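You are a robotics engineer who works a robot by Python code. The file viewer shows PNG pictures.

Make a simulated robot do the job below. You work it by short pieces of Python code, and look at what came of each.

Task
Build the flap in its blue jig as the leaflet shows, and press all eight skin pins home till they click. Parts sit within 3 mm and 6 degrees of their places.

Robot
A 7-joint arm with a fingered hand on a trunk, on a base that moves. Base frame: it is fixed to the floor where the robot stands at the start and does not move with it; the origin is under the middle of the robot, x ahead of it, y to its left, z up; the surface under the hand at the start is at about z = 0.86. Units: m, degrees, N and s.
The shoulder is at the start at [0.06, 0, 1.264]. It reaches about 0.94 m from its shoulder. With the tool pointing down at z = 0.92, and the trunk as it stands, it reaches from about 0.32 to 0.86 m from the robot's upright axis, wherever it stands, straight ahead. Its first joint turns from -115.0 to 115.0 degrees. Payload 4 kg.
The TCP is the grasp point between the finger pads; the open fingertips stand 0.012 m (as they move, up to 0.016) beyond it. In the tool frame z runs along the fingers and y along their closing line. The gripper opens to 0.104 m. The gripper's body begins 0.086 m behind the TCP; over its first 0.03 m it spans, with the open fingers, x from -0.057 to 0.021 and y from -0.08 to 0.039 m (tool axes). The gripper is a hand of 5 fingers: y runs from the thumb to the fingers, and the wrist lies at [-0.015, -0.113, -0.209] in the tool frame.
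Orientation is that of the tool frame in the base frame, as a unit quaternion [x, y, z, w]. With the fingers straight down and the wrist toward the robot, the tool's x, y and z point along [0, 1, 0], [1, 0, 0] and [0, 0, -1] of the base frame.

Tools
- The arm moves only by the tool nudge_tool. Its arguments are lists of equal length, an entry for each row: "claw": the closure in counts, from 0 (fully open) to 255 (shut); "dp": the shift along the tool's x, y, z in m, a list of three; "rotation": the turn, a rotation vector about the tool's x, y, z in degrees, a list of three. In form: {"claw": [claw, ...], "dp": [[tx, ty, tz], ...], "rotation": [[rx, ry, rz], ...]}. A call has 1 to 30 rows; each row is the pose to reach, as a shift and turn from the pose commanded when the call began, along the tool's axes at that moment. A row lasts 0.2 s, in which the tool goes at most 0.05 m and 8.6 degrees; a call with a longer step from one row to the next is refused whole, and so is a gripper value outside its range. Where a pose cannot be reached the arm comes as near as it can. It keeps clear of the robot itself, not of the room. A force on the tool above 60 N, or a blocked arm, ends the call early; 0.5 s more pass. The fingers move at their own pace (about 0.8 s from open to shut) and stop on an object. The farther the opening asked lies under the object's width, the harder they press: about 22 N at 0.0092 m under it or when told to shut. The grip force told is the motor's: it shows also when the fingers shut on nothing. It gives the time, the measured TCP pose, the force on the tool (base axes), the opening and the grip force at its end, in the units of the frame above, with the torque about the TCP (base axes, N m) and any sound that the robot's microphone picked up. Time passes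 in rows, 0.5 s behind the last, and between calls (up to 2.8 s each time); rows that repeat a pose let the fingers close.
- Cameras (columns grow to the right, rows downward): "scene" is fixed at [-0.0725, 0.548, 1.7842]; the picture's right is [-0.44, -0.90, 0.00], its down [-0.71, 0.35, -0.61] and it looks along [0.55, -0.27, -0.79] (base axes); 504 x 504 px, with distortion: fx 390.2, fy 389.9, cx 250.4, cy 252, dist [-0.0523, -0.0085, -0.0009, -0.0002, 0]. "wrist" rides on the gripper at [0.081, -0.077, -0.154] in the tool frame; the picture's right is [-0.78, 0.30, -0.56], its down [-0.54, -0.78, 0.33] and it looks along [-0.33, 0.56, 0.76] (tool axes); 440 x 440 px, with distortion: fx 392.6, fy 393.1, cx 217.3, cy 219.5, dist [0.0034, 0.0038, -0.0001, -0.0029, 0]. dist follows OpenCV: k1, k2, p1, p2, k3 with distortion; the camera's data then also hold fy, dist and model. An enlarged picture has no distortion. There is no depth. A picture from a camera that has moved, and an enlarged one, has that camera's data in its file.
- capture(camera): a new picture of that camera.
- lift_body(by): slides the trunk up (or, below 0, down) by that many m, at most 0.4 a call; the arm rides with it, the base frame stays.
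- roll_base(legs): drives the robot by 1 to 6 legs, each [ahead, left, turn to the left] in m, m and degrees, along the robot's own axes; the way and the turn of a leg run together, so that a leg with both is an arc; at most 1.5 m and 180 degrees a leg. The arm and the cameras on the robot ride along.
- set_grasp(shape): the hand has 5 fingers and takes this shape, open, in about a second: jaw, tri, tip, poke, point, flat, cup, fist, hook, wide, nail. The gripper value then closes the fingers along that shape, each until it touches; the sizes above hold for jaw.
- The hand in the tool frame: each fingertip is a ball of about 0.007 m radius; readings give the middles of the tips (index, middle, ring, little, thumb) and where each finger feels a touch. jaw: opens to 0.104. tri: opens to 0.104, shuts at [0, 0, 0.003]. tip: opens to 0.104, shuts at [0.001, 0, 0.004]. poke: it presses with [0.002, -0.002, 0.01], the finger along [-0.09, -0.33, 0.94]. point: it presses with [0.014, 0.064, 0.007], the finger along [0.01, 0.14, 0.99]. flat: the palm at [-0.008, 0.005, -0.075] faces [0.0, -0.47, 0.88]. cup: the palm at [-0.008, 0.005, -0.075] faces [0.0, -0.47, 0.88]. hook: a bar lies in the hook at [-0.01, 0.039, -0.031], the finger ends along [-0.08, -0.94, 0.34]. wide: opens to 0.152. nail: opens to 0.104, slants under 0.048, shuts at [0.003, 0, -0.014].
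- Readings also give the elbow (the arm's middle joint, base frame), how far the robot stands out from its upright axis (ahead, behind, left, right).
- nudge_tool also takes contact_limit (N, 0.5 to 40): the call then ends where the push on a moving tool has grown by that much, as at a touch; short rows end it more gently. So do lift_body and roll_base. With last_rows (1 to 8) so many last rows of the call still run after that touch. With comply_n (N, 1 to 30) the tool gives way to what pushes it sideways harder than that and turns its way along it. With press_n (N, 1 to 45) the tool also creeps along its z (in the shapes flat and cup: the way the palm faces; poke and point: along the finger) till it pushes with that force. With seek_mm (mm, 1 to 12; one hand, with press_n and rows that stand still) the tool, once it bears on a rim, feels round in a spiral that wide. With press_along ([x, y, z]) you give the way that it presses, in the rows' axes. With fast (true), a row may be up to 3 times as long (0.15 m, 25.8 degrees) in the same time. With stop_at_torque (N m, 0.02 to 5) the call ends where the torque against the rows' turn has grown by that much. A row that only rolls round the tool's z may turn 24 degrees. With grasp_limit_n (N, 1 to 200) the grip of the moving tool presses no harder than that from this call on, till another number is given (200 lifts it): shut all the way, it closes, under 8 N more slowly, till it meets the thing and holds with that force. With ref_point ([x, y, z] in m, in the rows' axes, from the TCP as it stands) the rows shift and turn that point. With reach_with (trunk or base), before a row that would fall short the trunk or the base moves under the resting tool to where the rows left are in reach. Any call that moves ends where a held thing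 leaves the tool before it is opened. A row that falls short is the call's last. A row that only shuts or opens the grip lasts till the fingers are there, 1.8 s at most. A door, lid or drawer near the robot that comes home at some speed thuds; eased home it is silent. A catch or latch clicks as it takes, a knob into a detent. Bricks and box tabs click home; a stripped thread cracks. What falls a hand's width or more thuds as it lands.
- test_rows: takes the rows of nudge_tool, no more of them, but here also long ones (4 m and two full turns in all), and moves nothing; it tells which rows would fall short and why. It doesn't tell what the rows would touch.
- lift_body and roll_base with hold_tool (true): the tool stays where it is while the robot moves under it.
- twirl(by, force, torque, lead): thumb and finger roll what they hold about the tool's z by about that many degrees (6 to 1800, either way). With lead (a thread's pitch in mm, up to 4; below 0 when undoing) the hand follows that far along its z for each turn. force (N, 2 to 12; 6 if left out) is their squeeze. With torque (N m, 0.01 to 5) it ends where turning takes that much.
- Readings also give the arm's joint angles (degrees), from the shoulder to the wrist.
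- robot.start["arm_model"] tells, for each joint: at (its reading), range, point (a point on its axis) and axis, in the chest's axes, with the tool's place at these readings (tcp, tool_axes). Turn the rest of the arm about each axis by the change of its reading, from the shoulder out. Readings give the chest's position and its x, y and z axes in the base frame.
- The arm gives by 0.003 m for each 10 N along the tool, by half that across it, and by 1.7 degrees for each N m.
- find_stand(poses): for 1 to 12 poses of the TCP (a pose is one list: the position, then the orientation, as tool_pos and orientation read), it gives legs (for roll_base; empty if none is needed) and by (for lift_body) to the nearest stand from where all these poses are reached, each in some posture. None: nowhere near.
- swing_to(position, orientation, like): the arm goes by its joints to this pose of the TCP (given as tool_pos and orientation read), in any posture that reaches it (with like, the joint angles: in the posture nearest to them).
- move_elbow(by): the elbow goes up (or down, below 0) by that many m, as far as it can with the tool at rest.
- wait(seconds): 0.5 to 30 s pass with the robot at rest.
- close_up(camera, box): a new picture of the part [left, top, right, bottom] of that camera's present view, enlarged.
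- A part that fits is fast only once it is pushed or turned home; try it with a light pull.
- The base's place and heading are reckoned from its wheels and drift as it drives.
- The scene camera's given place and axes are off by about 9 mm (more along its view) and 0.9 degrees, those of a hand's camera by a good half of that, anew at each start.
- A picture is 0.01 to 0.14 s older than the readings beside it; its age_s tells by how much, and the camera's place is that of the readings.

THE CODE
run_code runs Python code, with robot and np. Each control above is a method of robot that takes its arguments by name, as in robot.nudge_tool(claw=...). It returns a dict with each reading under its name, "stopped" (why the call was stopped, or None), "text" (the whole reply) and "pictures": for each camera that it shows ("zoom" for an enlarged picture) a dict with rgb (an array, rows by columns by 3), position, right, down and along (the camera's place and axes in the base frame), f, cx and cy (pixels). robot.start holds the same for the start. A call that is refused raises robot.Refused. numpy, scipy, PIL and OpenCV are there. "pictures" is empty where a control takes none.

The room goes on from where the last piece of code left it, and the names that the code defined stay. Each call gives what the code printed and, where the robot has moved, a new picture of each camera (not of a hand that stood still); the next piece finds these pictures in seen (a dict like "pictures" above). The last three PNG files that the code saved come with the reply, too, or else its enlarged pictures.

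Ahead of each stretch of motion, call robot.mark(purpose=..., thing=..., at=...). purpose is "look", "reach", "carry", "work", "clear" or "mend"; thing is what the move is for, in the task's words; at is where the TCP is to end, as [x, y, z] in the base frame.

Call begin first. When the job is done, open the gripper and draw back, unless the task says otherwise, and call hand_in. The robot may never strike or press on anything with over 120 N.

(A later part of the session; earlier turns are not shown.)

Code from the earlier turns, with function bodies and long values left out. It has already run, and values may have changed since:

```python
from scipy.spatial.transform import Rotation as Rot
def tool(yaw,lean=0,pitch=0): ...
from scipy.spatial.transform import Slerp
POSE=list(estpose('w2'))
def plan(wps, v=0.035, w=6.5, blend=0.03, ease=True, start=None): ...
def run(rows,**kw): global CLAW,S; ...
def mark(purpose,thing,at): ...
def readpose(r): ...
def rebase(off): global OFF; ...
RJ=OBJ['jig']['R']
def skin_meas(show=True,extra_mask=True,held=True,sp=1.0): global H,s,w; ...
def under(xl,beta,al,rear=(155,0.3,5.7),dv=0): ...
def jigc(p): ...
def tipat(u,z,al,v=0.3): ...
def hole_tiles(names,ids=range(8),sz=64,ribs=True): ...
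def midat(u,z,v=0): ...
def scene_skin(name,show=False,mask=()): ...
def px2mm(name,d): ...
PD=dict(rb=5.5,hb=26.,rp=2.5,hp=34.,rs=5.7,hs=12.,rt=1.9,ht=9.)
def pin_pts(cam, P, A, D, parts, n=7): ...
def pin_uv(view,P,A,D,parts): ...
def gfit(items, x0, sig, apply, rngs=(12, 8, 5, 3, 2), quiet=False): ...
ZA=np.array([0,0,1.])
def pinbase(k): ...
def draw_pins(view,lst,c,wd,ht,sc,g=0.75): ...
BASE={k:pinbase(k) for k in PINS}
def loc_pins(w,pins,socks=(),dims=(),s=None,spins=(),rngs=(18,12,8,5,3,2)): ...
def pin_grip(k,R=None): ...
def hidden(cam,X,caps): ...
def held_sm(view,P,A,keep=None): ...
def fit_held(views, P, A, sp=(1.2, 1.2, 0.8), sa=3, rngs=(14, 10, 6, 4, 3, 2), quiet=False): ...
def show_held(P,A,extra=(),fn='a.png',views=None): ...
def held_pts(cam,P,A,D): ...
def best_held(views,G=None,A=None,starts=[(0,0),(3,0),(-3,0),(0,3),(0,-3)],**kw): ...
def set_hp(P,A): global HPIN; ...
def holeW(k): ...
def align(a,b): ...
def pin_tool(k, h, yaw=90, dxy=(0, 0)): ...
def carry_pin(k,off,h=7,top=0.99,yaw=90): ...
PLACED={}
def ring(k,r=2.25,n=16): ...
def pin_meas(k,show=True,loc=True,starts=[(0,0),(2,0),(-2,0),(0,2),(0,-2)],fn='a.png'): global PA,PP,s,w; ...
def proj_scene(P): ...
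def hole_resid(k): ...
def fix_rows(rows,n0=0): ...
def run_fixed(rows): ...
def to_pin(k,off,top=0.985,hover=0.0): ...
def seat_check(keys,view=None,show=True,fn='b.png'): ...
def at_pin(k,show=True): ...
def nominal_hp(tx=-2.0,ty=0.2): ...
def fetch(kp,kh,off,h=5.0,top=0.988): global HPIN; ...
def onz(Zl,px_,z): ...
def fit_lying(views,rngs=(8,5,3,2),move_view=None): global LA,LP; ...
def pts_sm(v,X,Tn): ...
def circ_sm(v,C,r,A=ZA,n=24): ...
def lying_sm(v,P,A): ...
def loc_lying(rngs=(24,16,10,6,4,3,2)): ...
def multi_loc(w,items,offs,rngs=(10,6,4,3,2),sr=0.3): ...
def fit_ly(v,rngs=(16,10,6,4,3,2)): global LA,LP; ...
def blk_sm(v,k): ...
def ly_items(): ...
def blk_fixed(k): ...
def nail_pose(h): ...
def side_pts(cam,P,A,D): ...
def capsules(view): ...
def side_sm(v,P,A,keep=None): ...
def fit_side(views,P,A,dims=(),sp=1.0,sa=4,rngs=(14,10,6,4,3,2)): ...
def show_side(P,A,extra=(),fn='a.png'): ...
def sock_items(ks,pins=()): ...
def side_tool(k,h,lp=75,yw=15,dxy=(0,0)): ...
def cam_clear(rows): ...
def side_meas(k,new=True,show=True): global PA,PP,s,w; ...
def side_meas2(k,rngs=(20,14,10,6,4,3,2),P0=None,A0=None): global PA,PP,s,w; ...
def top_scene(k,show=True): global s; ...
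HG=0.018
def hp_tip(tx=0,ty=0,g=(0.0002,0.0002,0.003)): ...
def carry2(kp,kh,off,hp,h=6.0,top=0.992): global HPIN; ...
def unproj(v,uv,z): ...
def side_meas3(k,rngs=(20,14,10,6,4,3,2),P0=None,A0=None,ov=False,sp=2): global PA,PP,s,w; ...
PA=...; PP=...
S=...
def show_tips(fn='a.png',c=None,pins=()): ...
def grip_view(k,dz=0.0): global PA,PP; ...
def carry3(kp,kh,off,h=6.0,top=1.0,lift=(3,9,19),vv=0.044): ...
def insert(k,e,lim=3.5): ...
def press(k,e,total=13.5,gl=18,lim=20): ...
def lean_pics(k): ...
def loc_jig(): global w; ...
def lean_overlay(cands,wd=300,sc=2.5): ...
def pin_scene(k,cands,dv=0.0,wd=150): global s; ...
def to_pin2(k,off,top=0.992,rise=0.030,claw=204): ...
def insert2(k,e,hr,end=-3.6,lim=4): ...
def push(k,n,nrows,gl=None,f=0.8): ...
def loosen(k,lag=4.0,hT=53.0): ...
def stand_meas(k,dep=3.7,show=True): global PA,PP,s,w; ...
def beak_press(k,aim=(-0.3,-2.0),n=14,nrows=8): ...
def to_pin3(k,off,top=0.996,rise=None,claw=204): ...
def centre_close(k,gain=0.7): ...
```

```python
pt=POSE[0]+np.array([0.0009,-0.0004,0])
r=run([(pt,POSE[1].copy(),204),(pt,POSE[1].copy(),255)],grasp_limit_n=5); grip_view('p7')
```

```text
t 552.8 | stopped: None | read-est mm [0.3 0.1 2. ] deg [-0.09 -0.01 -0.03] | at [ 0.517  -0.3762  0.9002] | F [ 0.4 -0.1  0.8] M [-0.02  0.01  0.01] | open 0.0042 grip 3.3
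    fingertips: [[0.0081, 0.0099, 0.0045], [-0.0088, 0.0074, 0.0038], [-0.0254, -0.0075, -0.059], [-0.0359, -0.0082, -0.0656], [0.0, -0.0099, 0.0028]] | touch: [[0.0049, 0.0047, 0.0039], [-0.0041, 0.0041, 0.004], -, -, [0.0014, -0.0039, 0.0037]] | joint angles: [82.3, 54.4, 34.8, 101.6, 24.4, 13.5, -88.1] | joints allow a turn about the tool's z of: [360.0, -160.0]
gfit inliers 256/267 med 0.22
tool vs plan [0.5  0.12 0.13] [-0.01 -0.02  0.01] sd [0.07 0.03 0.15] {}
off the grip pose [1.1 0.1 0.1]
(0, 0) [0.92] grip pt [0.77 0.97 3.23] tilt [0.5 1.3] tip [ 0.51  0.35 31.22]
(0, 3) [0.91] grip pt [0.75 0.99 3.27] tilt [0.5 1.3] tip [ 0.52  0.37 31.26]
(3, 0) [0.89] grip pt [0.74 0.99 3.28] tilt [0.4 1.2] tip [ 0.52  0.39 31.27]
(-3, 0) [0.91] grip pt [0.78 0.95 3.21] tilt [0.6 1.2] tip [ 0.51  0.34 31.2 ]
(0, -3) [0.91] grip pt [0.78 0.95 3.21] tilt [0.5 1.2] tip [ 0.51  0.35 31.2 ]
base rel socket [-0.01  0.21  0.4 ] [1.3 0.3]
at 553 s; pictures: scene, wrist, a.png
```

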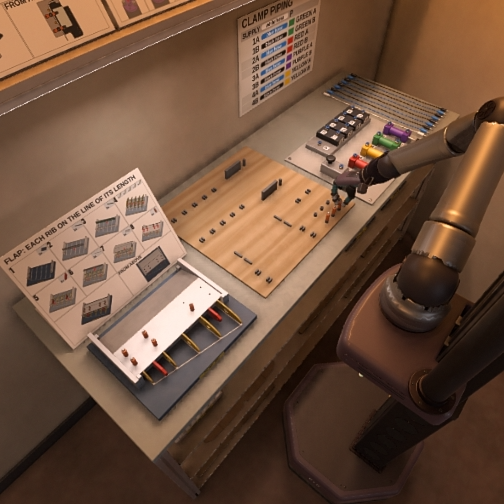

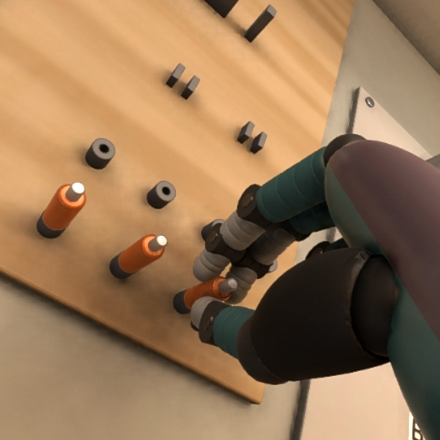

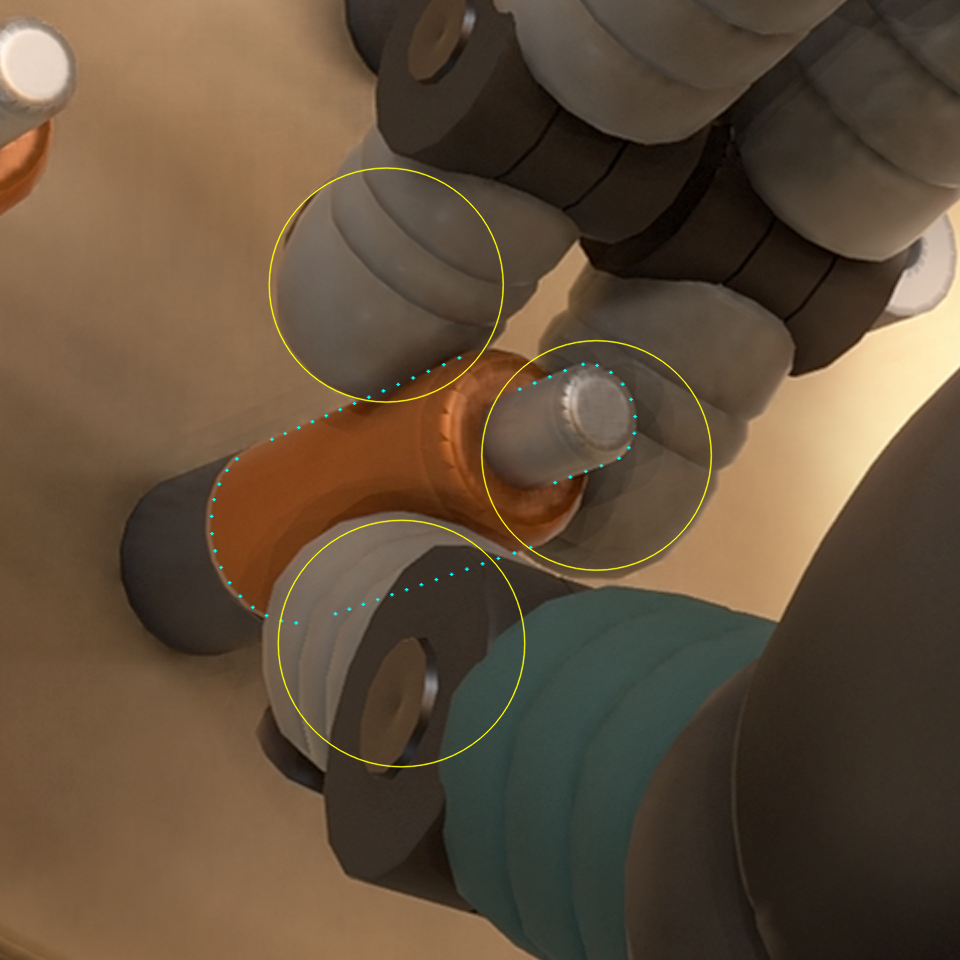

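```python
HPIN=hp_tip(0.5,0.6,(0.0008,0.001,0.0027))
r=carry3('p7',5,np.array([-0.0035,0.0022,-0.0016]),lift=(2,6,12,23),h=5.5)
if not r['stopped']:
    e=pin_meas(5); hr=hole_resid(5); print(hr)
```

```text
25 [(0, 904), (0, 908), (0, 914), (0, 925), (0, 934), (0, 952), (20, 965), (48, 976), (87, 979)] [(113, 992), (71, 993), (36, 989), (11, 977), (0, 966), (0, 958), (0, 954)]
clear of other pins 0.014
landing error removed mm [-1.4  0.1 -4.2]
t 559.1 | stopped: None | read-est mm [-2.  -0.7 -4.6] deg [-0.25 -0.02  0.1 ] | at [0.6313 0.237  0.958 ] | F [-0.2  0.2  0.1] M [ 0.01  0.02 -0.01] | open 0.0037 grip 3.5
    fingertips: [[0.0081, 0.0099, 0.0045], [-0.0097, 0.0064, 0.004], [-0.0256, -0.0049, -0.062], [-0.0364, -0.0065, -0.0678], [0.0, -0.0099, 0.0028]] | touch: [[0.0048, 0.0056, 0.004], [-0.004, 0.0047, 0.0048], -, -, [0.0012, -0.0036, 0.0029]] | joint angles: [9.9, 56.8, 41.2, 86.1, 5.2, 36.4, -81.4] | joints allow a turn about the tool's z of: [250.0, -130.0]
   lands read-est [-0.6 -0.7 -0.5]
w212/skin 563/616 0.45  w212/jig 189/295 0.91  w212/rib1 32/90 1.26  w212/rib2 102/131 0.25  w212/rib3 13/63 1.81  w212/rib4 13/22 0.80  w212/rib5 79/135 0.88  w212/h1 8/90 1.91  w212/h2 20/41 1.33
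w212 corr [-3.1  2.1 -1.3] [-0.02  0.24 -0.14] sd [0.05 0.06 0.1 ]
 score 0.83 tool vs plan mm [ 0.68  0.29 -0.32] deg [-0.25  0.2  -0.03]
(0, 0) [0.85 0.95] grip pt [1.98 0.6  3.25] tilt [-2.   3.6] tip [ 2.97 -1.18 31.18]
(2, 0) [0.84 0.96] grip pt [2.   0.59 3.22] tilt [-2.   3.5] tip [ 2.96 -1.13 31.15]
(-2, 0) [0.85 0.95] grip pt [1.98 0.6  3.26] tilt [-2.1  3.7] tip [ 2.99 -1.21 31.18]
(0, 2) [0.85 0.94] grip pt [1.98 0.6  3.25] tilt [-2.1  3.7] tip [ 3.01 -1.2  31.17]
(0, -2) [0.82 0.95] grip pt [2.   0.59 3.24] tilt [-2.   3.6] tip [ 2.95 -1.16 31.16]
tip rel hole [-2.46 -2.47  4.26] pin tilt [2.7 3.3] OFF [-0.0031  0.0021 -0.0013]
[0.2352 0.2297]
at 559 s; pictures: scene, wrist, a.png
```

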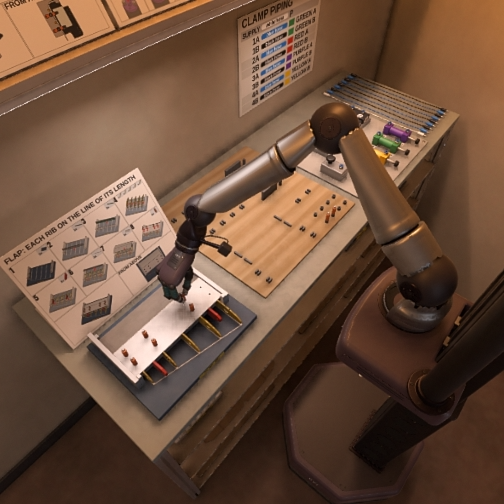

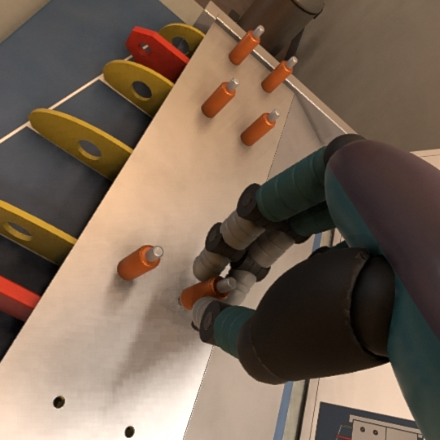

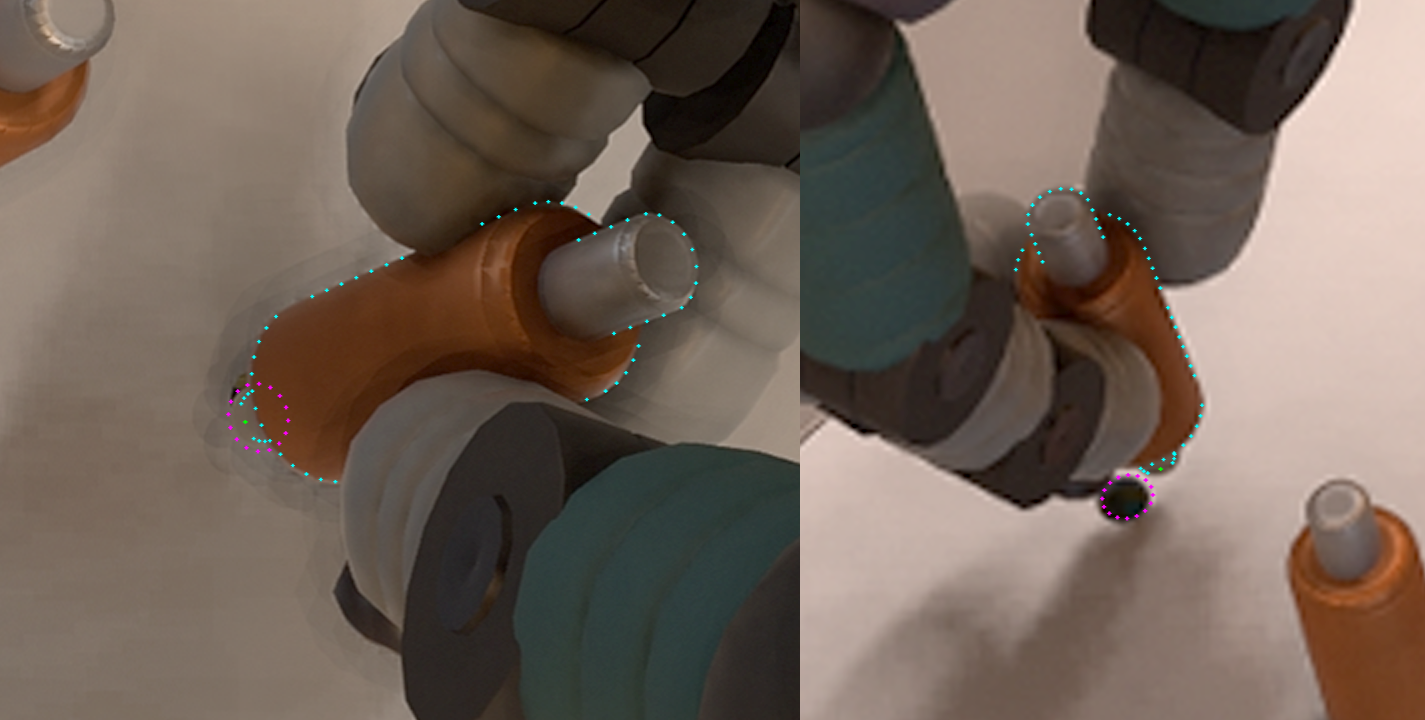

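```python
R1=POSE[1].copy(); Rh=pin_tool(5,0)[1]; sl_=Slerp([0,1],Rot.from_matrix(np.array([R1,Rh]))); tip_t=HPIN[0]-HPIN[1]*PD['ht']/1000
rows=[]
for h,f in ((3.9,0.55),(3.0,0.95),(1.8,1),(0.2,1),(-1.6,1),(-3.4,1)):
    R=sl_(f).as_matrix(); rows.append((holeW(5)+RJ@np.r_[e[:2]*(1-f)+np.array([0.15,0.15])*f,h]/1000-R@tip_t,R,255))
mark('carry','skin pin',rows[-1][0])
r=run(rows,contact_limit=4)
e=pin_meas(5)
```

```text
t 560.7 | stopped: None | read-est mm [ 0.7 -1.   2.2] deg [-0.01 -0.12  0.24] | at [0.6311 0.2374 0.9455] | F [0.3 0.1 1.6] M [0.01 0.04 0.  ] | open 0.0037 grip 3.3
    fingertips: [[0.0081, 0.0099, 0.0045], [-0.0097, 0.0064, 0.004], [-0.0256, -0.0049, -0.062], [-0.0364, -0.0065, -0.0678], [0.0, -0.0099, 0.0028]] | touch: [[0.0052, 0.0064, 0.0049], [-0.0034, 0.0043, 0.0037], -, -, [0.0013, -0.0036, 0.0038]] | joint angles: [13.4, 58.8, 44.4, 88.6, 5.7, 32.0, -85.8] | joints allow a turn about the tool's z of: [360.0, -130.0]
w213/skin 524/601 0.33  w213/jig 198/290 0.85  w213/rib1 34/97 1.05  w213/rib2 94/142 0.19  w213/rib3 11/64 1.76  w213/rib4 7/13 0.60  w213/rib5 78/141 0.81  w213/h1 9/89 1.69  w213/h2 24/34 1.13
w213 corr [-3.6  1.6 -1.5] [ 0.03  0.25 -0.14] sd [0.04 0.06 0.09]
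 score 0.81 tool vs plan mm [-0.7   0.61  0.15] deg [ 0.1   0.1  -0.04]
(0, 0) [0.83 0.98] grip pt [1.85 0.71 3.41] tilt [-3.5  3.3] tip [ 3.56 -0.89 31.31]
(2, 0) [0.81 0.9 ] grip pt [1.82 0.78 3.26] tilt [-2.9  2.5] tip [ 3.22 -0.45 31.19]
(-2, 0) [0.81 0.98] grip pt [1.86 0.71 3.39] tilt [-3.5  3.3] tip [ 3.57 -0.92 31.29]
(0, 2) [0.81 0.94] grip pt [1.86 0.72 3.4 ] tilt [-3.6  3.3] tip [ 3.64 -0.91 31.3 ]
(0, -2) [0.81 0.9 ] grip pt [1.82 0.78 3.25] tilt [-2.8  2.6] tip [ 3.2  -0.49 31.19]
tip rel hole [-0.49  0.07 -1.13] pin tilt [ 1.6 -0.4] OFF [-0.0036  0.0016 -0.0015]
at 561 s; pictures: scene, wrist, a.png
```

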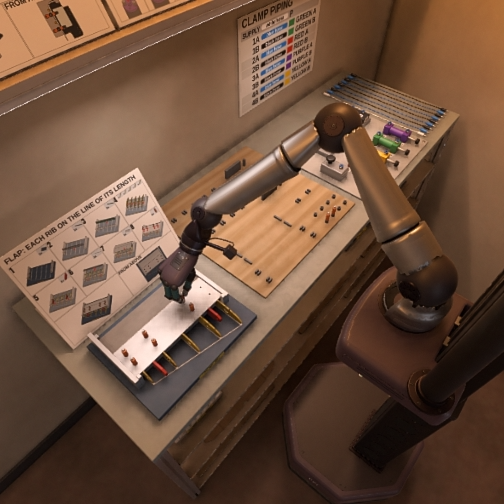

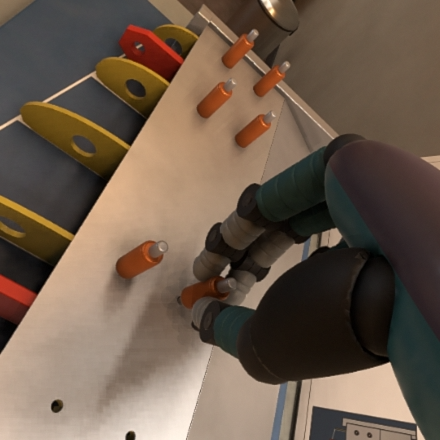

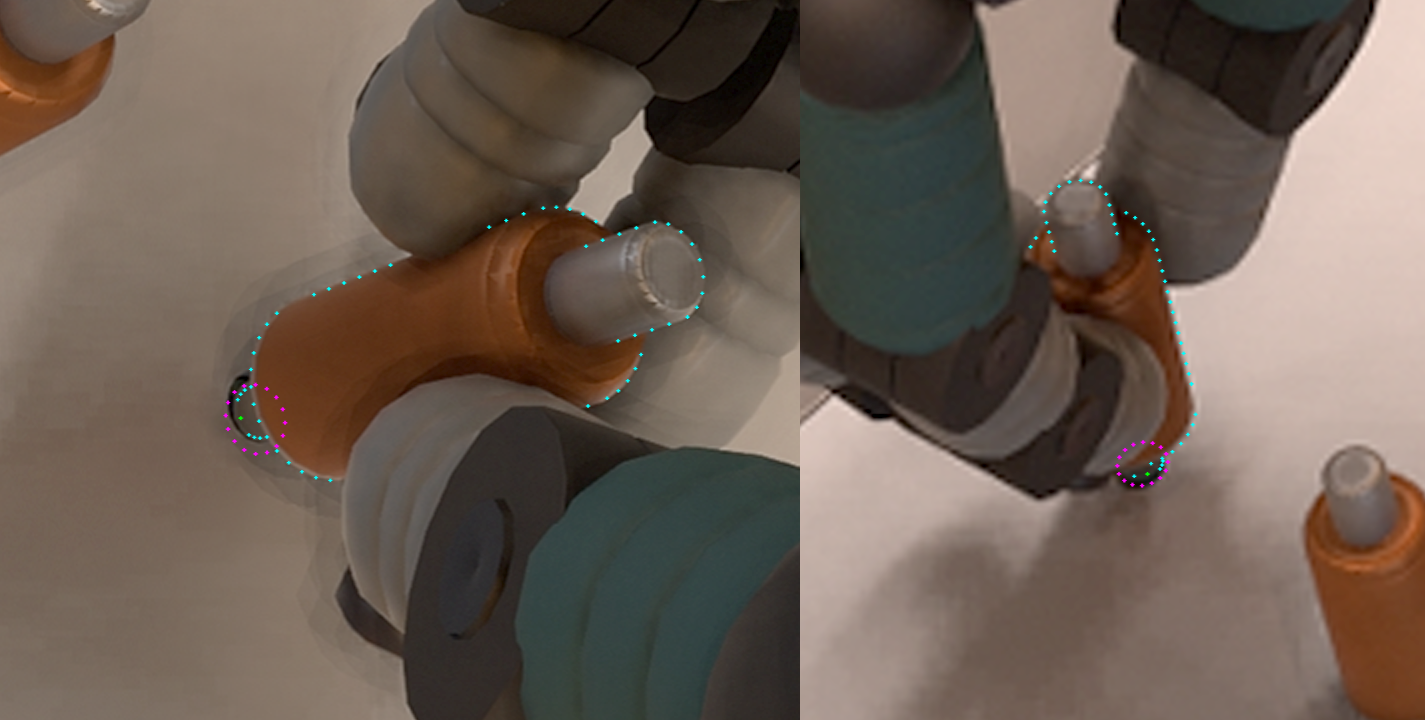

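```python
r=push(5,11,6,gl=6,f=0.5)
e=pin_meas(5)
```

```text
pinch off axis [ 0.26 -0.15 26.86]
t 562.2 | stopped: None | read-est mm [0. 0. 0.] deg [0. 0. 0.] | at [0.6292 0.2367 0.9431] | F [-0.5 -0.2  7.1] M [0.02 0.04 0.  ] | open 0.0025 grip 5.8
    mean force: [-0.39, -0.25, 6.59] | fingertips: [[0.0092, 0.0089, 0.004], [-0.0095, 0.0052, 0.0037], [-0.0257, -0.0036, -0.0645], [-0.0374, -0.006, -0.0702], [0.0007, -0.0087, 0.0031]] | touch: [[0.0051, 0.0064, 0.004], [-0.0037, 0.0038, 0.0025], -, -, [0.0006, -0.0028, 0.0034]] | joint angles: [13.3, 59.6, 44.3, 88.3, 5.5, 31.7, -86.1] | joints allow a turn about the tool's z of: [360.0, -130.0]
w214/skin 528/592 0.34  w214/jig 214/289 0.70  w214/rib1 35/98 1.24  w214/rib2 99/134 0.34  w214/rib3 8/62 1.88  w214/rib4 9/14 0.41  w214/rib5 80/147 0.82  w214/h1 10/90 1.13  w214/h2 35/37 0.49
w214 corr [-3.4  1.8 -1.2] [ 0.04  0.25 -0.19] sd [0.04 0.06 0.09]
 score 0.8 tool vs plan mm [ 1.96  0.69 -0.44] deg [ 0.06  0.28 -0.28]
(0, 0) [0.45 0.74] grip pt [1.69 1.5  2.94] tilt [-3.   3.5] tip [ 3.17 -0.21 30.85]
(2, 0) [0.43 0.7 ] grip pt [1.41 1.31 3.43] tilt [-3.4  1.8] tip [ 3.05  0.45 31.37]
(-2, 0) [0.83 0.78] grip pt [1.91 1.78 2.23] tilt [-3.3  5.8] tip [ 3.52 -1.07 30.04]
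(0, 2) [0.52 0.76] grip pt [1.57 1.47 2.93] tilt [-3.6  3.4] tip [ 3.32 -0.18 30.83]
(0, -2) [0.63 0.77] grip pt [2.01 1.66 2.98] tilt [-1.7  4.1] tip [ 2.82 -0.33 30.9 ]
tip rel hole [-0.41  0.22 -5.15] pin tilt [1.4 2. ] OFF [-0.0034  0.0018 -0.0012]
at 562 s; pictures: scene, wrist, a.png
```

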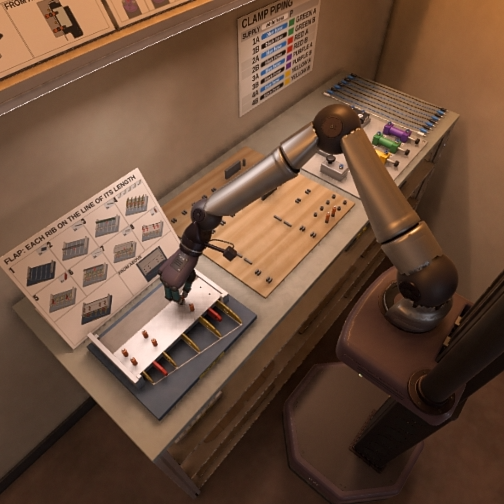

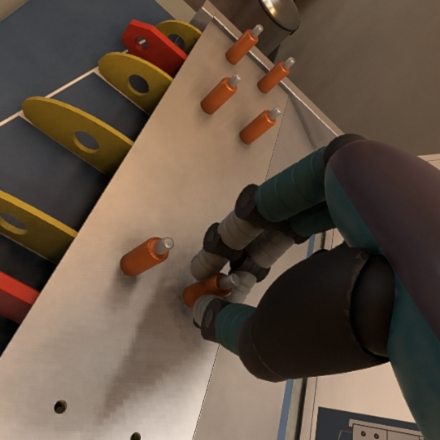

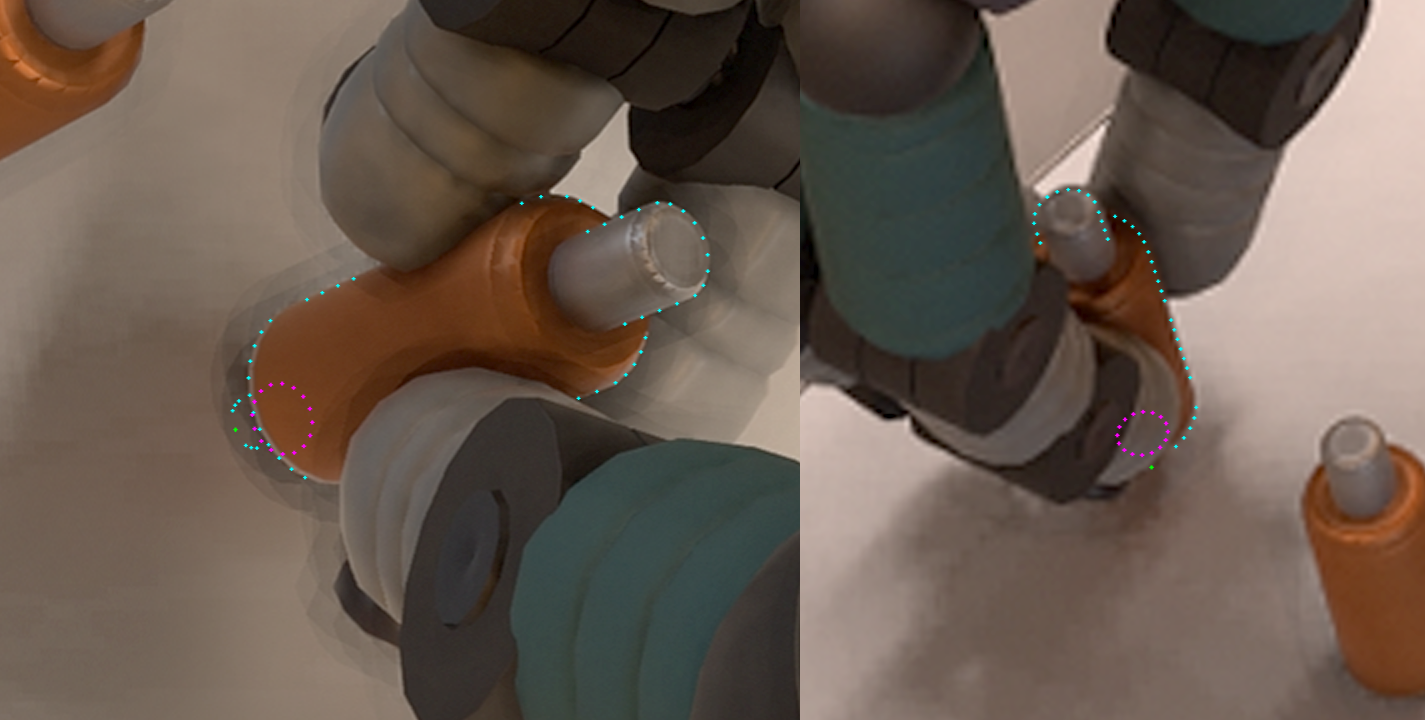

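```python
r=push(5,13,6,f=0.8)
e=pin_meas(5)
```

```text
pinch off axis [ 0.28  1.22 22.82]
t 563.7 | stopped: None | read-est mm [0. 0. 0.] deg [0. 0. 0.] | at [0.632  0.2366 0.9374] | F [-0.   0.1  8.7] M [0.02 0.02 0.  ] | open 0.0024 grip 6.3
    mean force: [-0.36, -0.36, 8.92] | fingertips: [[0.0092, 0.0099, 0.0038], [-0.0095, 0.0052, 0.0037], [-0.0253, -0.0037, -0.0659], [-0.0369, -0.0051, -0.0709], [0.0007, -0.0087, 0.0031]] | touch: [[0.0066, 0.0062, 0.0036], [-0.0038, 0.0037, 0.0023], -, -, [0.0009, -0.0025, 0.0028]] | joint angles: [13.3, 60.2, 44.2, 88.2, 5.4, 31.3, -86.5] | joints allow a turn about the tool's z of: [360.0, -130.0]
w215/skin 524/601 0.31  w215/jig 196/279 0.77  w215/rib1 36/103 1.15  w215/rib2 105/140 0.23  w215/rib3 7/63 1.88  w215/rib4 6/14 0.48  w215/rib5 78/149 0.81  w215/h1 10/90 1.31  w215/h2 29/44 0.99
w215 corr [-3.   0.9 -1. ] [ 0.02  0.26 -0.2 ] sd [0.04 0.06 0.08]
 score 0.83 tool vs plan mm [-1.02  0.03  0.41] deg [ 0.1   0.27 -0.25]
(0, 0) [0.5  0.81] grip pt [1.96 1.9  1.74] tilt [-2.2  4.3] tip [ 3.06 -0.19 29.64]
(2, 0) [0.49 0.8 ] grip pt [1.97 1.89 1.75] tilt [-2.2  4.1] tip [ 3.03 -0.11 29.66]
(-2, 0) [0.5  0.81] grip pt [1.93 1.89 1.8 ] tilt [-2.3  4.5] tip [ 3.03 -0.33 29.69]
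(0, 2) [0.54 0.82] grip pt [1.96 1.9  1.75] tilt [-2.4  4.3] tip [ 3.12 -0.21 29.65]
(0, -2) [0.53 0.8 ] grip pt [1.97 1.89 1.74] tilt [-2.1  4.2] tip [ 3.   -0.15 29.65]
tip rel hole [-0.19  0.3  -9.54] pin tilt [0.5 0.5] OFF [-0.003   0.0009 -0.001 ]
at 564 s; pictures: scene, wrist, a.png
```

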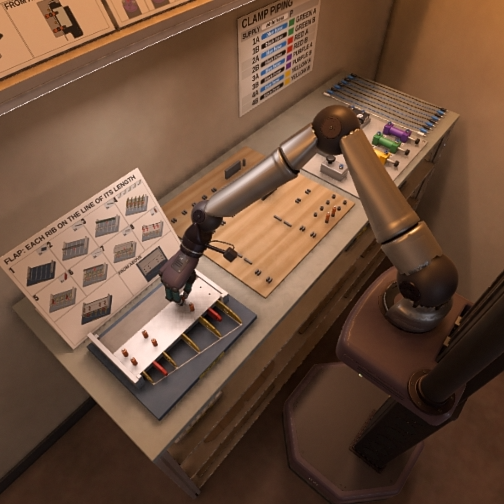

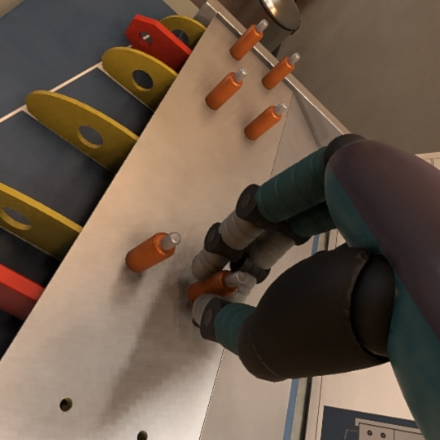

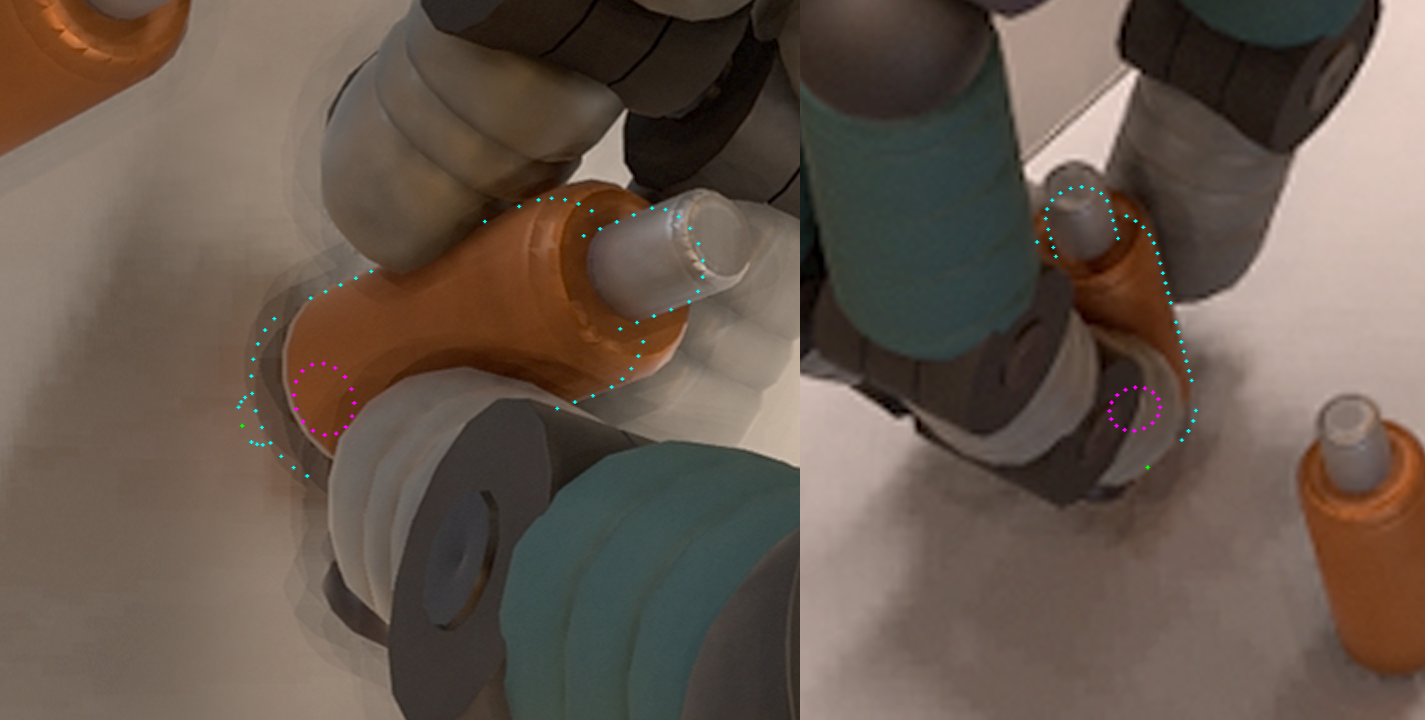

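```python
PP=PP+PA*0.004
r=push(5,15,5,gl=10,f=0.3)
def seat_meas(k,dep=9.2):
    global HPIN
    POSE[:]=[readpose(S)[0],POSE[1]]; set_hp(holeW(k)+RJ[:,2]*(10-dep)/1000,RJ[:,2]); return pin_meas(k)
e=seat_meas(5,9.2 if S.get('heard') else 7)
```

```text
pinch off axis [ 0.07  0.57 22.46]
t 565.0 | stopped: None | read-est mm [0. 0. 0.] deg [0. 0. 0.] | at [0.633  0.236  0.9332] | F [-0.3  0.6 12.4] M [0.02 0.04 0.  ] | open 0.0029 grip 10.2
    mean force: [-0.03, -0.17, 8.83] | fingertips: [[0.0084, 0.0088, 0.0032], [-0.0084, 0.004, 0.0033], [-0.0253, -0.0037, -0.0659], [-0.0369, -0.0051, -0.0709], [-0.0003, -0.008, 0.0027]] | touch: [[0.0073, 0.0068, 0.0036], [-0.0039, 0.0029, 0.0035], -, -, [0.0016, -0.0033, 0.0025]] | joint angles: [13.3, 60.9, 44.1, 88.2, 5.2, 30.8, -86.8] | joints allow a turn about the tool's z of: [360.0, -130.0] | heard: snap
w216/skin 517/606 0.37  w216/jig 200/269 0.72  w216/rib1 37/103 1.13  w216/rib2 106/138 0.23  w216/rib3 6/63 2.07  w216/rib4 10/15 0.96  w216/rib5 78/150 0.71  w216/h1 10/90 1.64  w216/h2 38/50 0.86
w216 corr [-4.2  1.8 -1.5] [ 0.06  0.28 -0.19] sd [0.03 0.06 0.08]
 score 0.82 tool vs plan mm [-2.16  0.34 -0.73] deg [ 0.12  0.24 -0.26]
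(0, 0) [0.45 0.88] grip pt [ 2.48  2.56 -3.58] tilt [-3.3  2.8] tip [ 4.09  1.19 24.34]
(2, 0) [0.41 0.93] grip pt [ 2.46  2.55 -3.5 ] tilt [-3.   2.3] tip [ 3.92  1.45 24.44]
(-2, 0) [0.48 0.76] grip pt [ 2.99  2.77 -3.22] tilt [-3.   3.5] tip [ 4.46  1.08 24.69]
(0, 2) [0.46 0.85] grip pt [ 2.53  2.54 -3.52] tilt [-4.   3.2] tip [ 4.46  0.97 24.37]
(0, -2) [0.33 0.81] grip pt [ 3.48  3.09 -3.08] tilt [-0.7  3.7] tip [ 3.83  1.27 24.86]
tip rel hole [-1.25  1.31 -9.61] pin tilt [ 1.1 -1.6] OFF [-0.0042  0.0018 -0.0015]
at 565 s; pictures: scene, wrist, a.png
```

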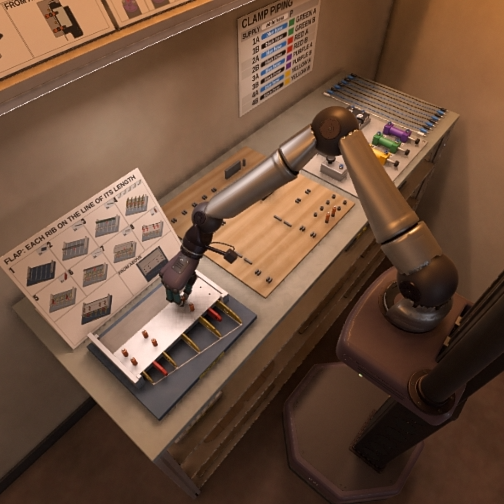

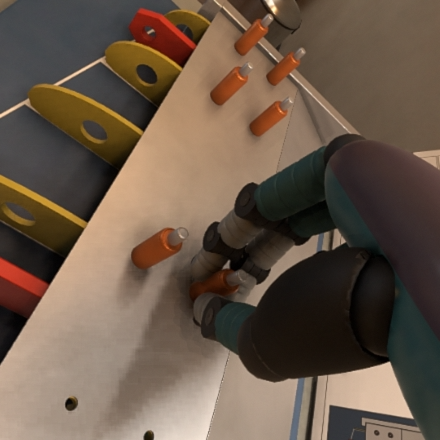

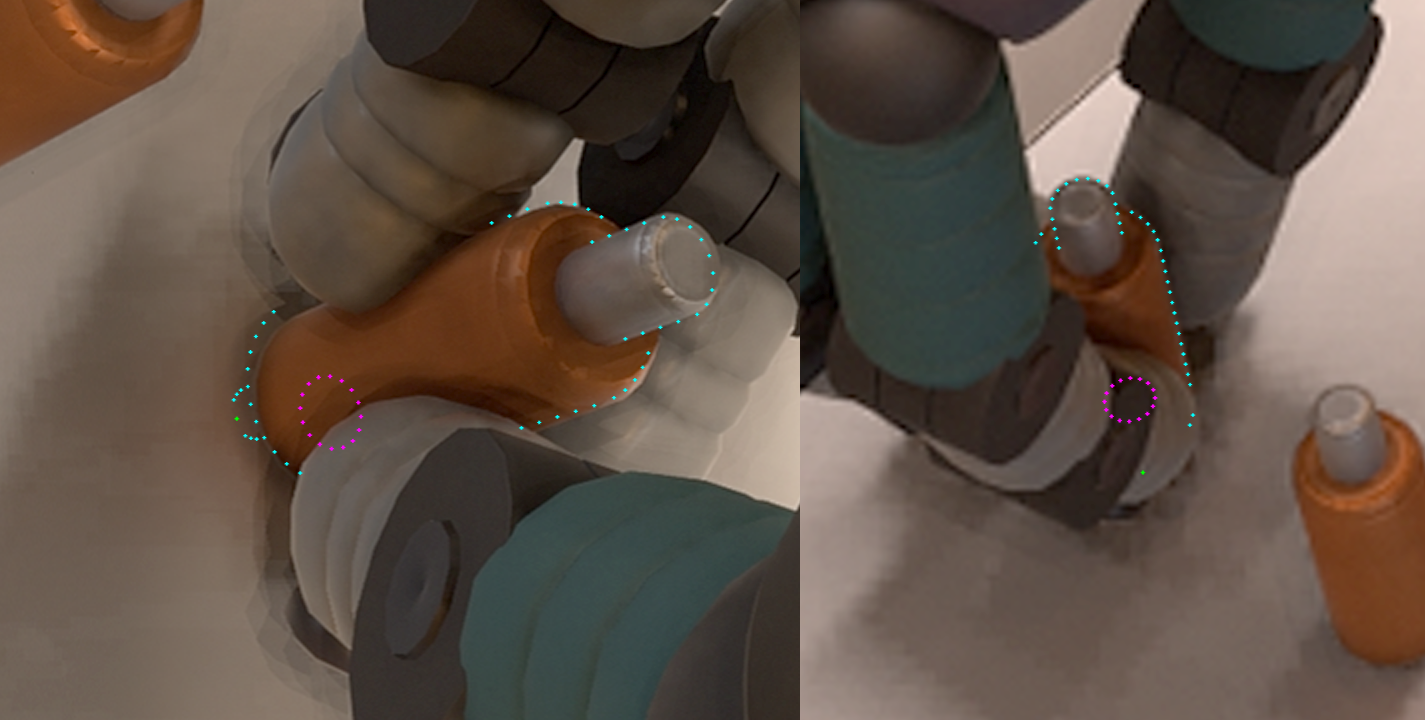

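```python
def let_go(k,lag=6.0):
    PLACED[k]=holeW(k); p0,R1=POSE[0].copy(),POSE[1].copy()
    mark('clear','skin pin',p0+[0,0,0.04])
    r=run([(p0+[0,0,lag*0.6/1000],R1,240),(p0+[0,0,lag/1000],R1,204)]); POSE[0]=readpose(S)[0]
    assert S['opening']>0.016 and S['grip_force']<1
let_go(5)
r=to_pin3('p6',np.array([0.003,-0.0021,-0.0023]),top=0.992,rise=0.042)
seat_check([3,2,1,7,6,5])
```

```text
t 566.1 | stopped: None | read-est mm [ 1.2  0.6 -5.4] deg [-0.23 -0.21  0.26] | at [0.6308 0.2363 0.9385] | F [0.4 0.1 0.6] M [-0.03  0.    0.  ] | open 0.023 grip 0.1
    fingertips: [[0.0089, 0.0181, 0.0042], [-0.0087, 0.0193, 0.0038], [-0.025, -0.0078, -0.0595], [-0.0362, -0.008, -0.0662], [0.0, -0.0177, 0.0025]] | joint angles: [13.3, 60.6, 44.0, 88.4, 5.1, 30.9, -86.6] | joints allow a turn about the tool's z of: [360.0, -130.0]
23 [(0, 941, 204), (0, 957, 204), (2, 973, 204), (30, 985, 204), (64, 991, 204), (103, 989, 204)] [(90, 968), (52, 965), (24, 951), (1, 937), (0, 925), (0, 913), (0, 904), (0, 900)]
landing error removed mm [ 0.5 -1.2  2.9]
t 571.9 | stopped: None | read-est mm [ 1.  -2.2  2.9] deg [-0.04 -0.16  0.28] | at [ 0.5159 -0.3369  0.8973] | F [-0.3  0.7 -0.2] M [-0.01 -0.   -0.03] | open 0.0201 grip 0.0
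    fingertips: [[0.0094, 0.0171, 0.0038], [-0.0089, 0.0181, 0.0041], [-0.0249, -0.0071, -0.0554], [-0.0358, -0.0082, -0.0626], [0.0001, -0.0192, 0.0033]] | joint angles: [84.0, 54.2, 38.8, 108.1, 20.7, 7.2, -84.8] | joints allow a turn about the tool's z of: [360.0, -170.0]
   lands read-est [ 0.5 -1.   0. ]
gfit inliers 208/217 med 0.20
tool vs plan [-0.63 -0.24 -1.24] [ 0.01 -0.24  0.22] sd [0.1  0.03 0.19] {}
OFF [ 0.0022 -0.0022 -0.003 ] off the grip pose [-0.6 -0.2 -1.2]
pin in hand [0.83 2.32 2.27]
(18, 130) base rel hole [0.05 0.18 0.9 ] tilt [-0.5  0.3]
(18, 65) base rel hole [0.04 0.09 0.78] tilt [-0.   0.2]
(18, -65) base rel hole [0.11 0.14 1.09] tilt [-1.   0.2]
(52, 130) base rel hole [0.02 0.01 0.61] tilt [-0.1 -0.4]
(52, 65) base rel hole [0.08 0.18 1.55] tilt [-1.3  0.1]
(52, -65) base rel hole [0.05 0.08 0.31] tilt [0.  0.2]
at 572 s; pictures: scene, wrist, a.png, b.png
```

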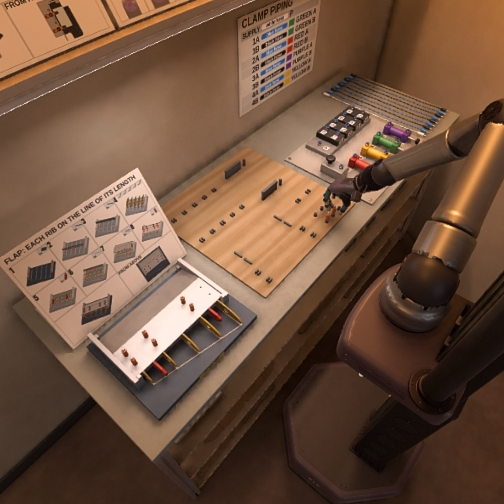

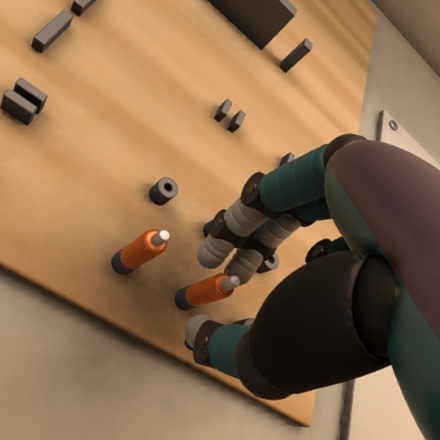

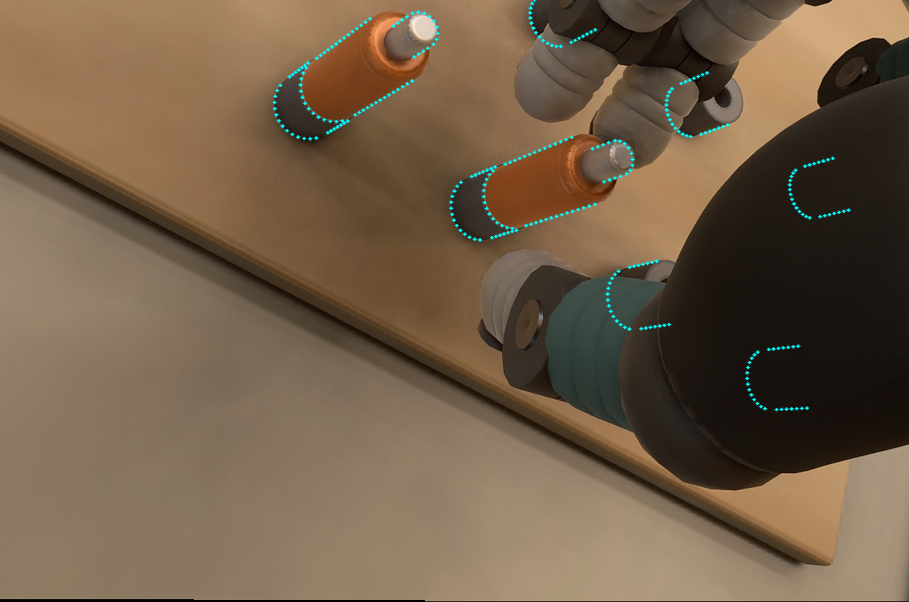

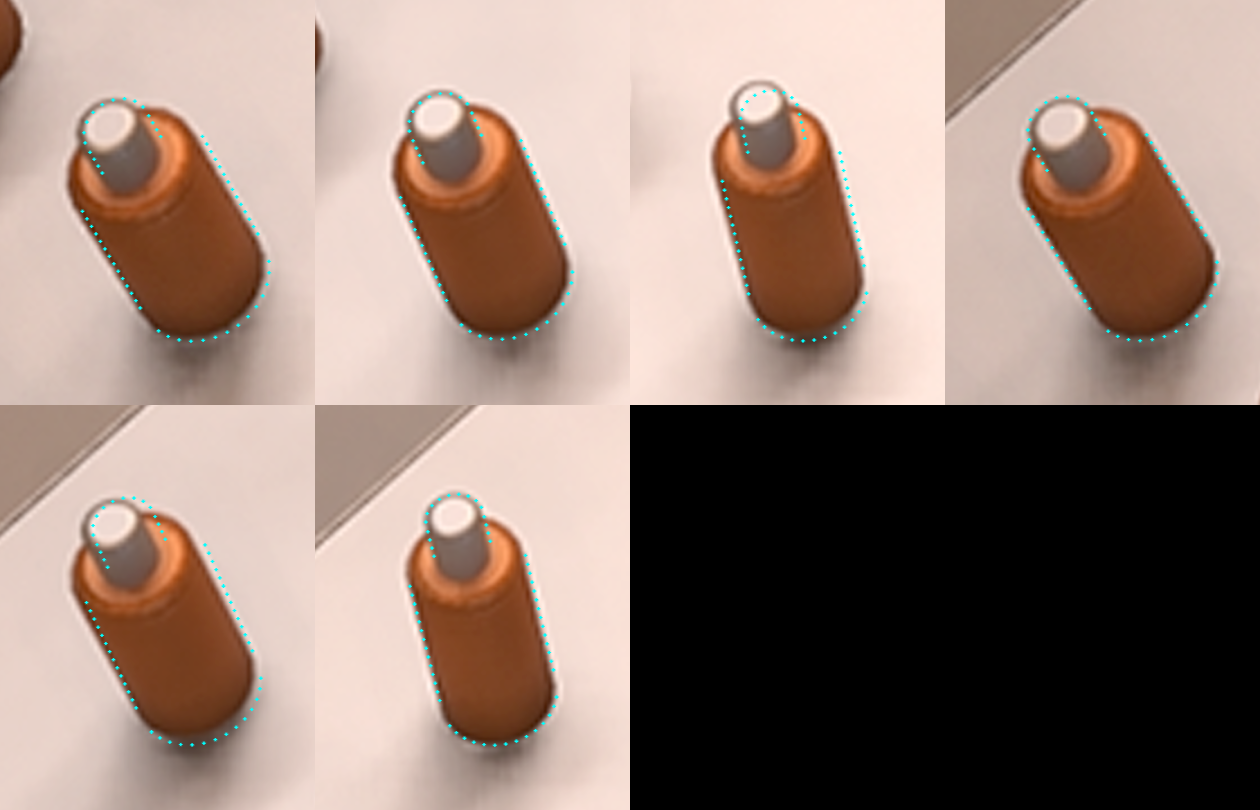

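```python
pt=POSE[0]+np.array([0.0006,0.0003,0.0009])
r=run([(pt,tool(0),204),(pt,tool(0),255)],grasp_limit_n=5); grip_view('p6')
```

```text
t 573.4 | stopped: None | read-est mm [-0.4 -0.5  0.4] deg [-0.12  0.19 -0.13] | at [ 0.5163 -0.3381  0.8998] | F [-0.  -0.1  0. ] M [ 0.    0.   -0.04] | open 0.0019 grip 4.8
    fingertips: [[0.0094, 0.0081, 0.0046], [-0.0092, 0.0094, 0.0045], [-0.0244, -0.007, -0.0588], [-0.0356, -0.0078, -0.0653], [-0.0005, -0.0089, 0.0029]] | touch: [[0.0051, 0.005, 0.0036], [-0.0042, 0.0054, 0.0043], -, -, [0.0003, -0.0027, 0.0031]] | joint angles: [83.5, 53.6, 38.4, 108.2, 21.0, 7.1, -84.3] | joints allow a turn about the tool's z of: [360.0, -170.0]
gfit inliers 143/146 med 0.16
tool vs plan [-0.42 -0.14  0.27] [-0.12  0.11 -0.1 ] sd [0.16 0.04 0.29] {}
off the grip pose [-0.5 -0.1 -0.1]
(0, 0) [0.84] grip pt [0.52 2.08 2.8 ] tilt [0.6 1.4] tip [ 0.26  1.38 30.79]
(0, 3) [0.81] grip pt [0.51 2.11 2.82] tilt [0.5 1.5] tip [ 0.28  1.37 30.81]
(3, 0) [0.56] grip pt [0.52 1.72 3.07] tilt [-1.8 -1.6] tip [ 1.41  2.52 31.05]
(-3, 0) [0.79] grip pt [0.54 2.1  2.75] tilt [0.9 1. ] tip [ 0.11  1.61 30.74]
(0, -3) [0.53] grip pt [0.35 1.75 2.97] tilt [-0.7 -1.8] tip [ 0.69  2.65 30.95]
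base rel socket [-0.57 -0.38  0.63] [1.5 0.7]
at 573 s; pictures: scene, wrist, a.png
```

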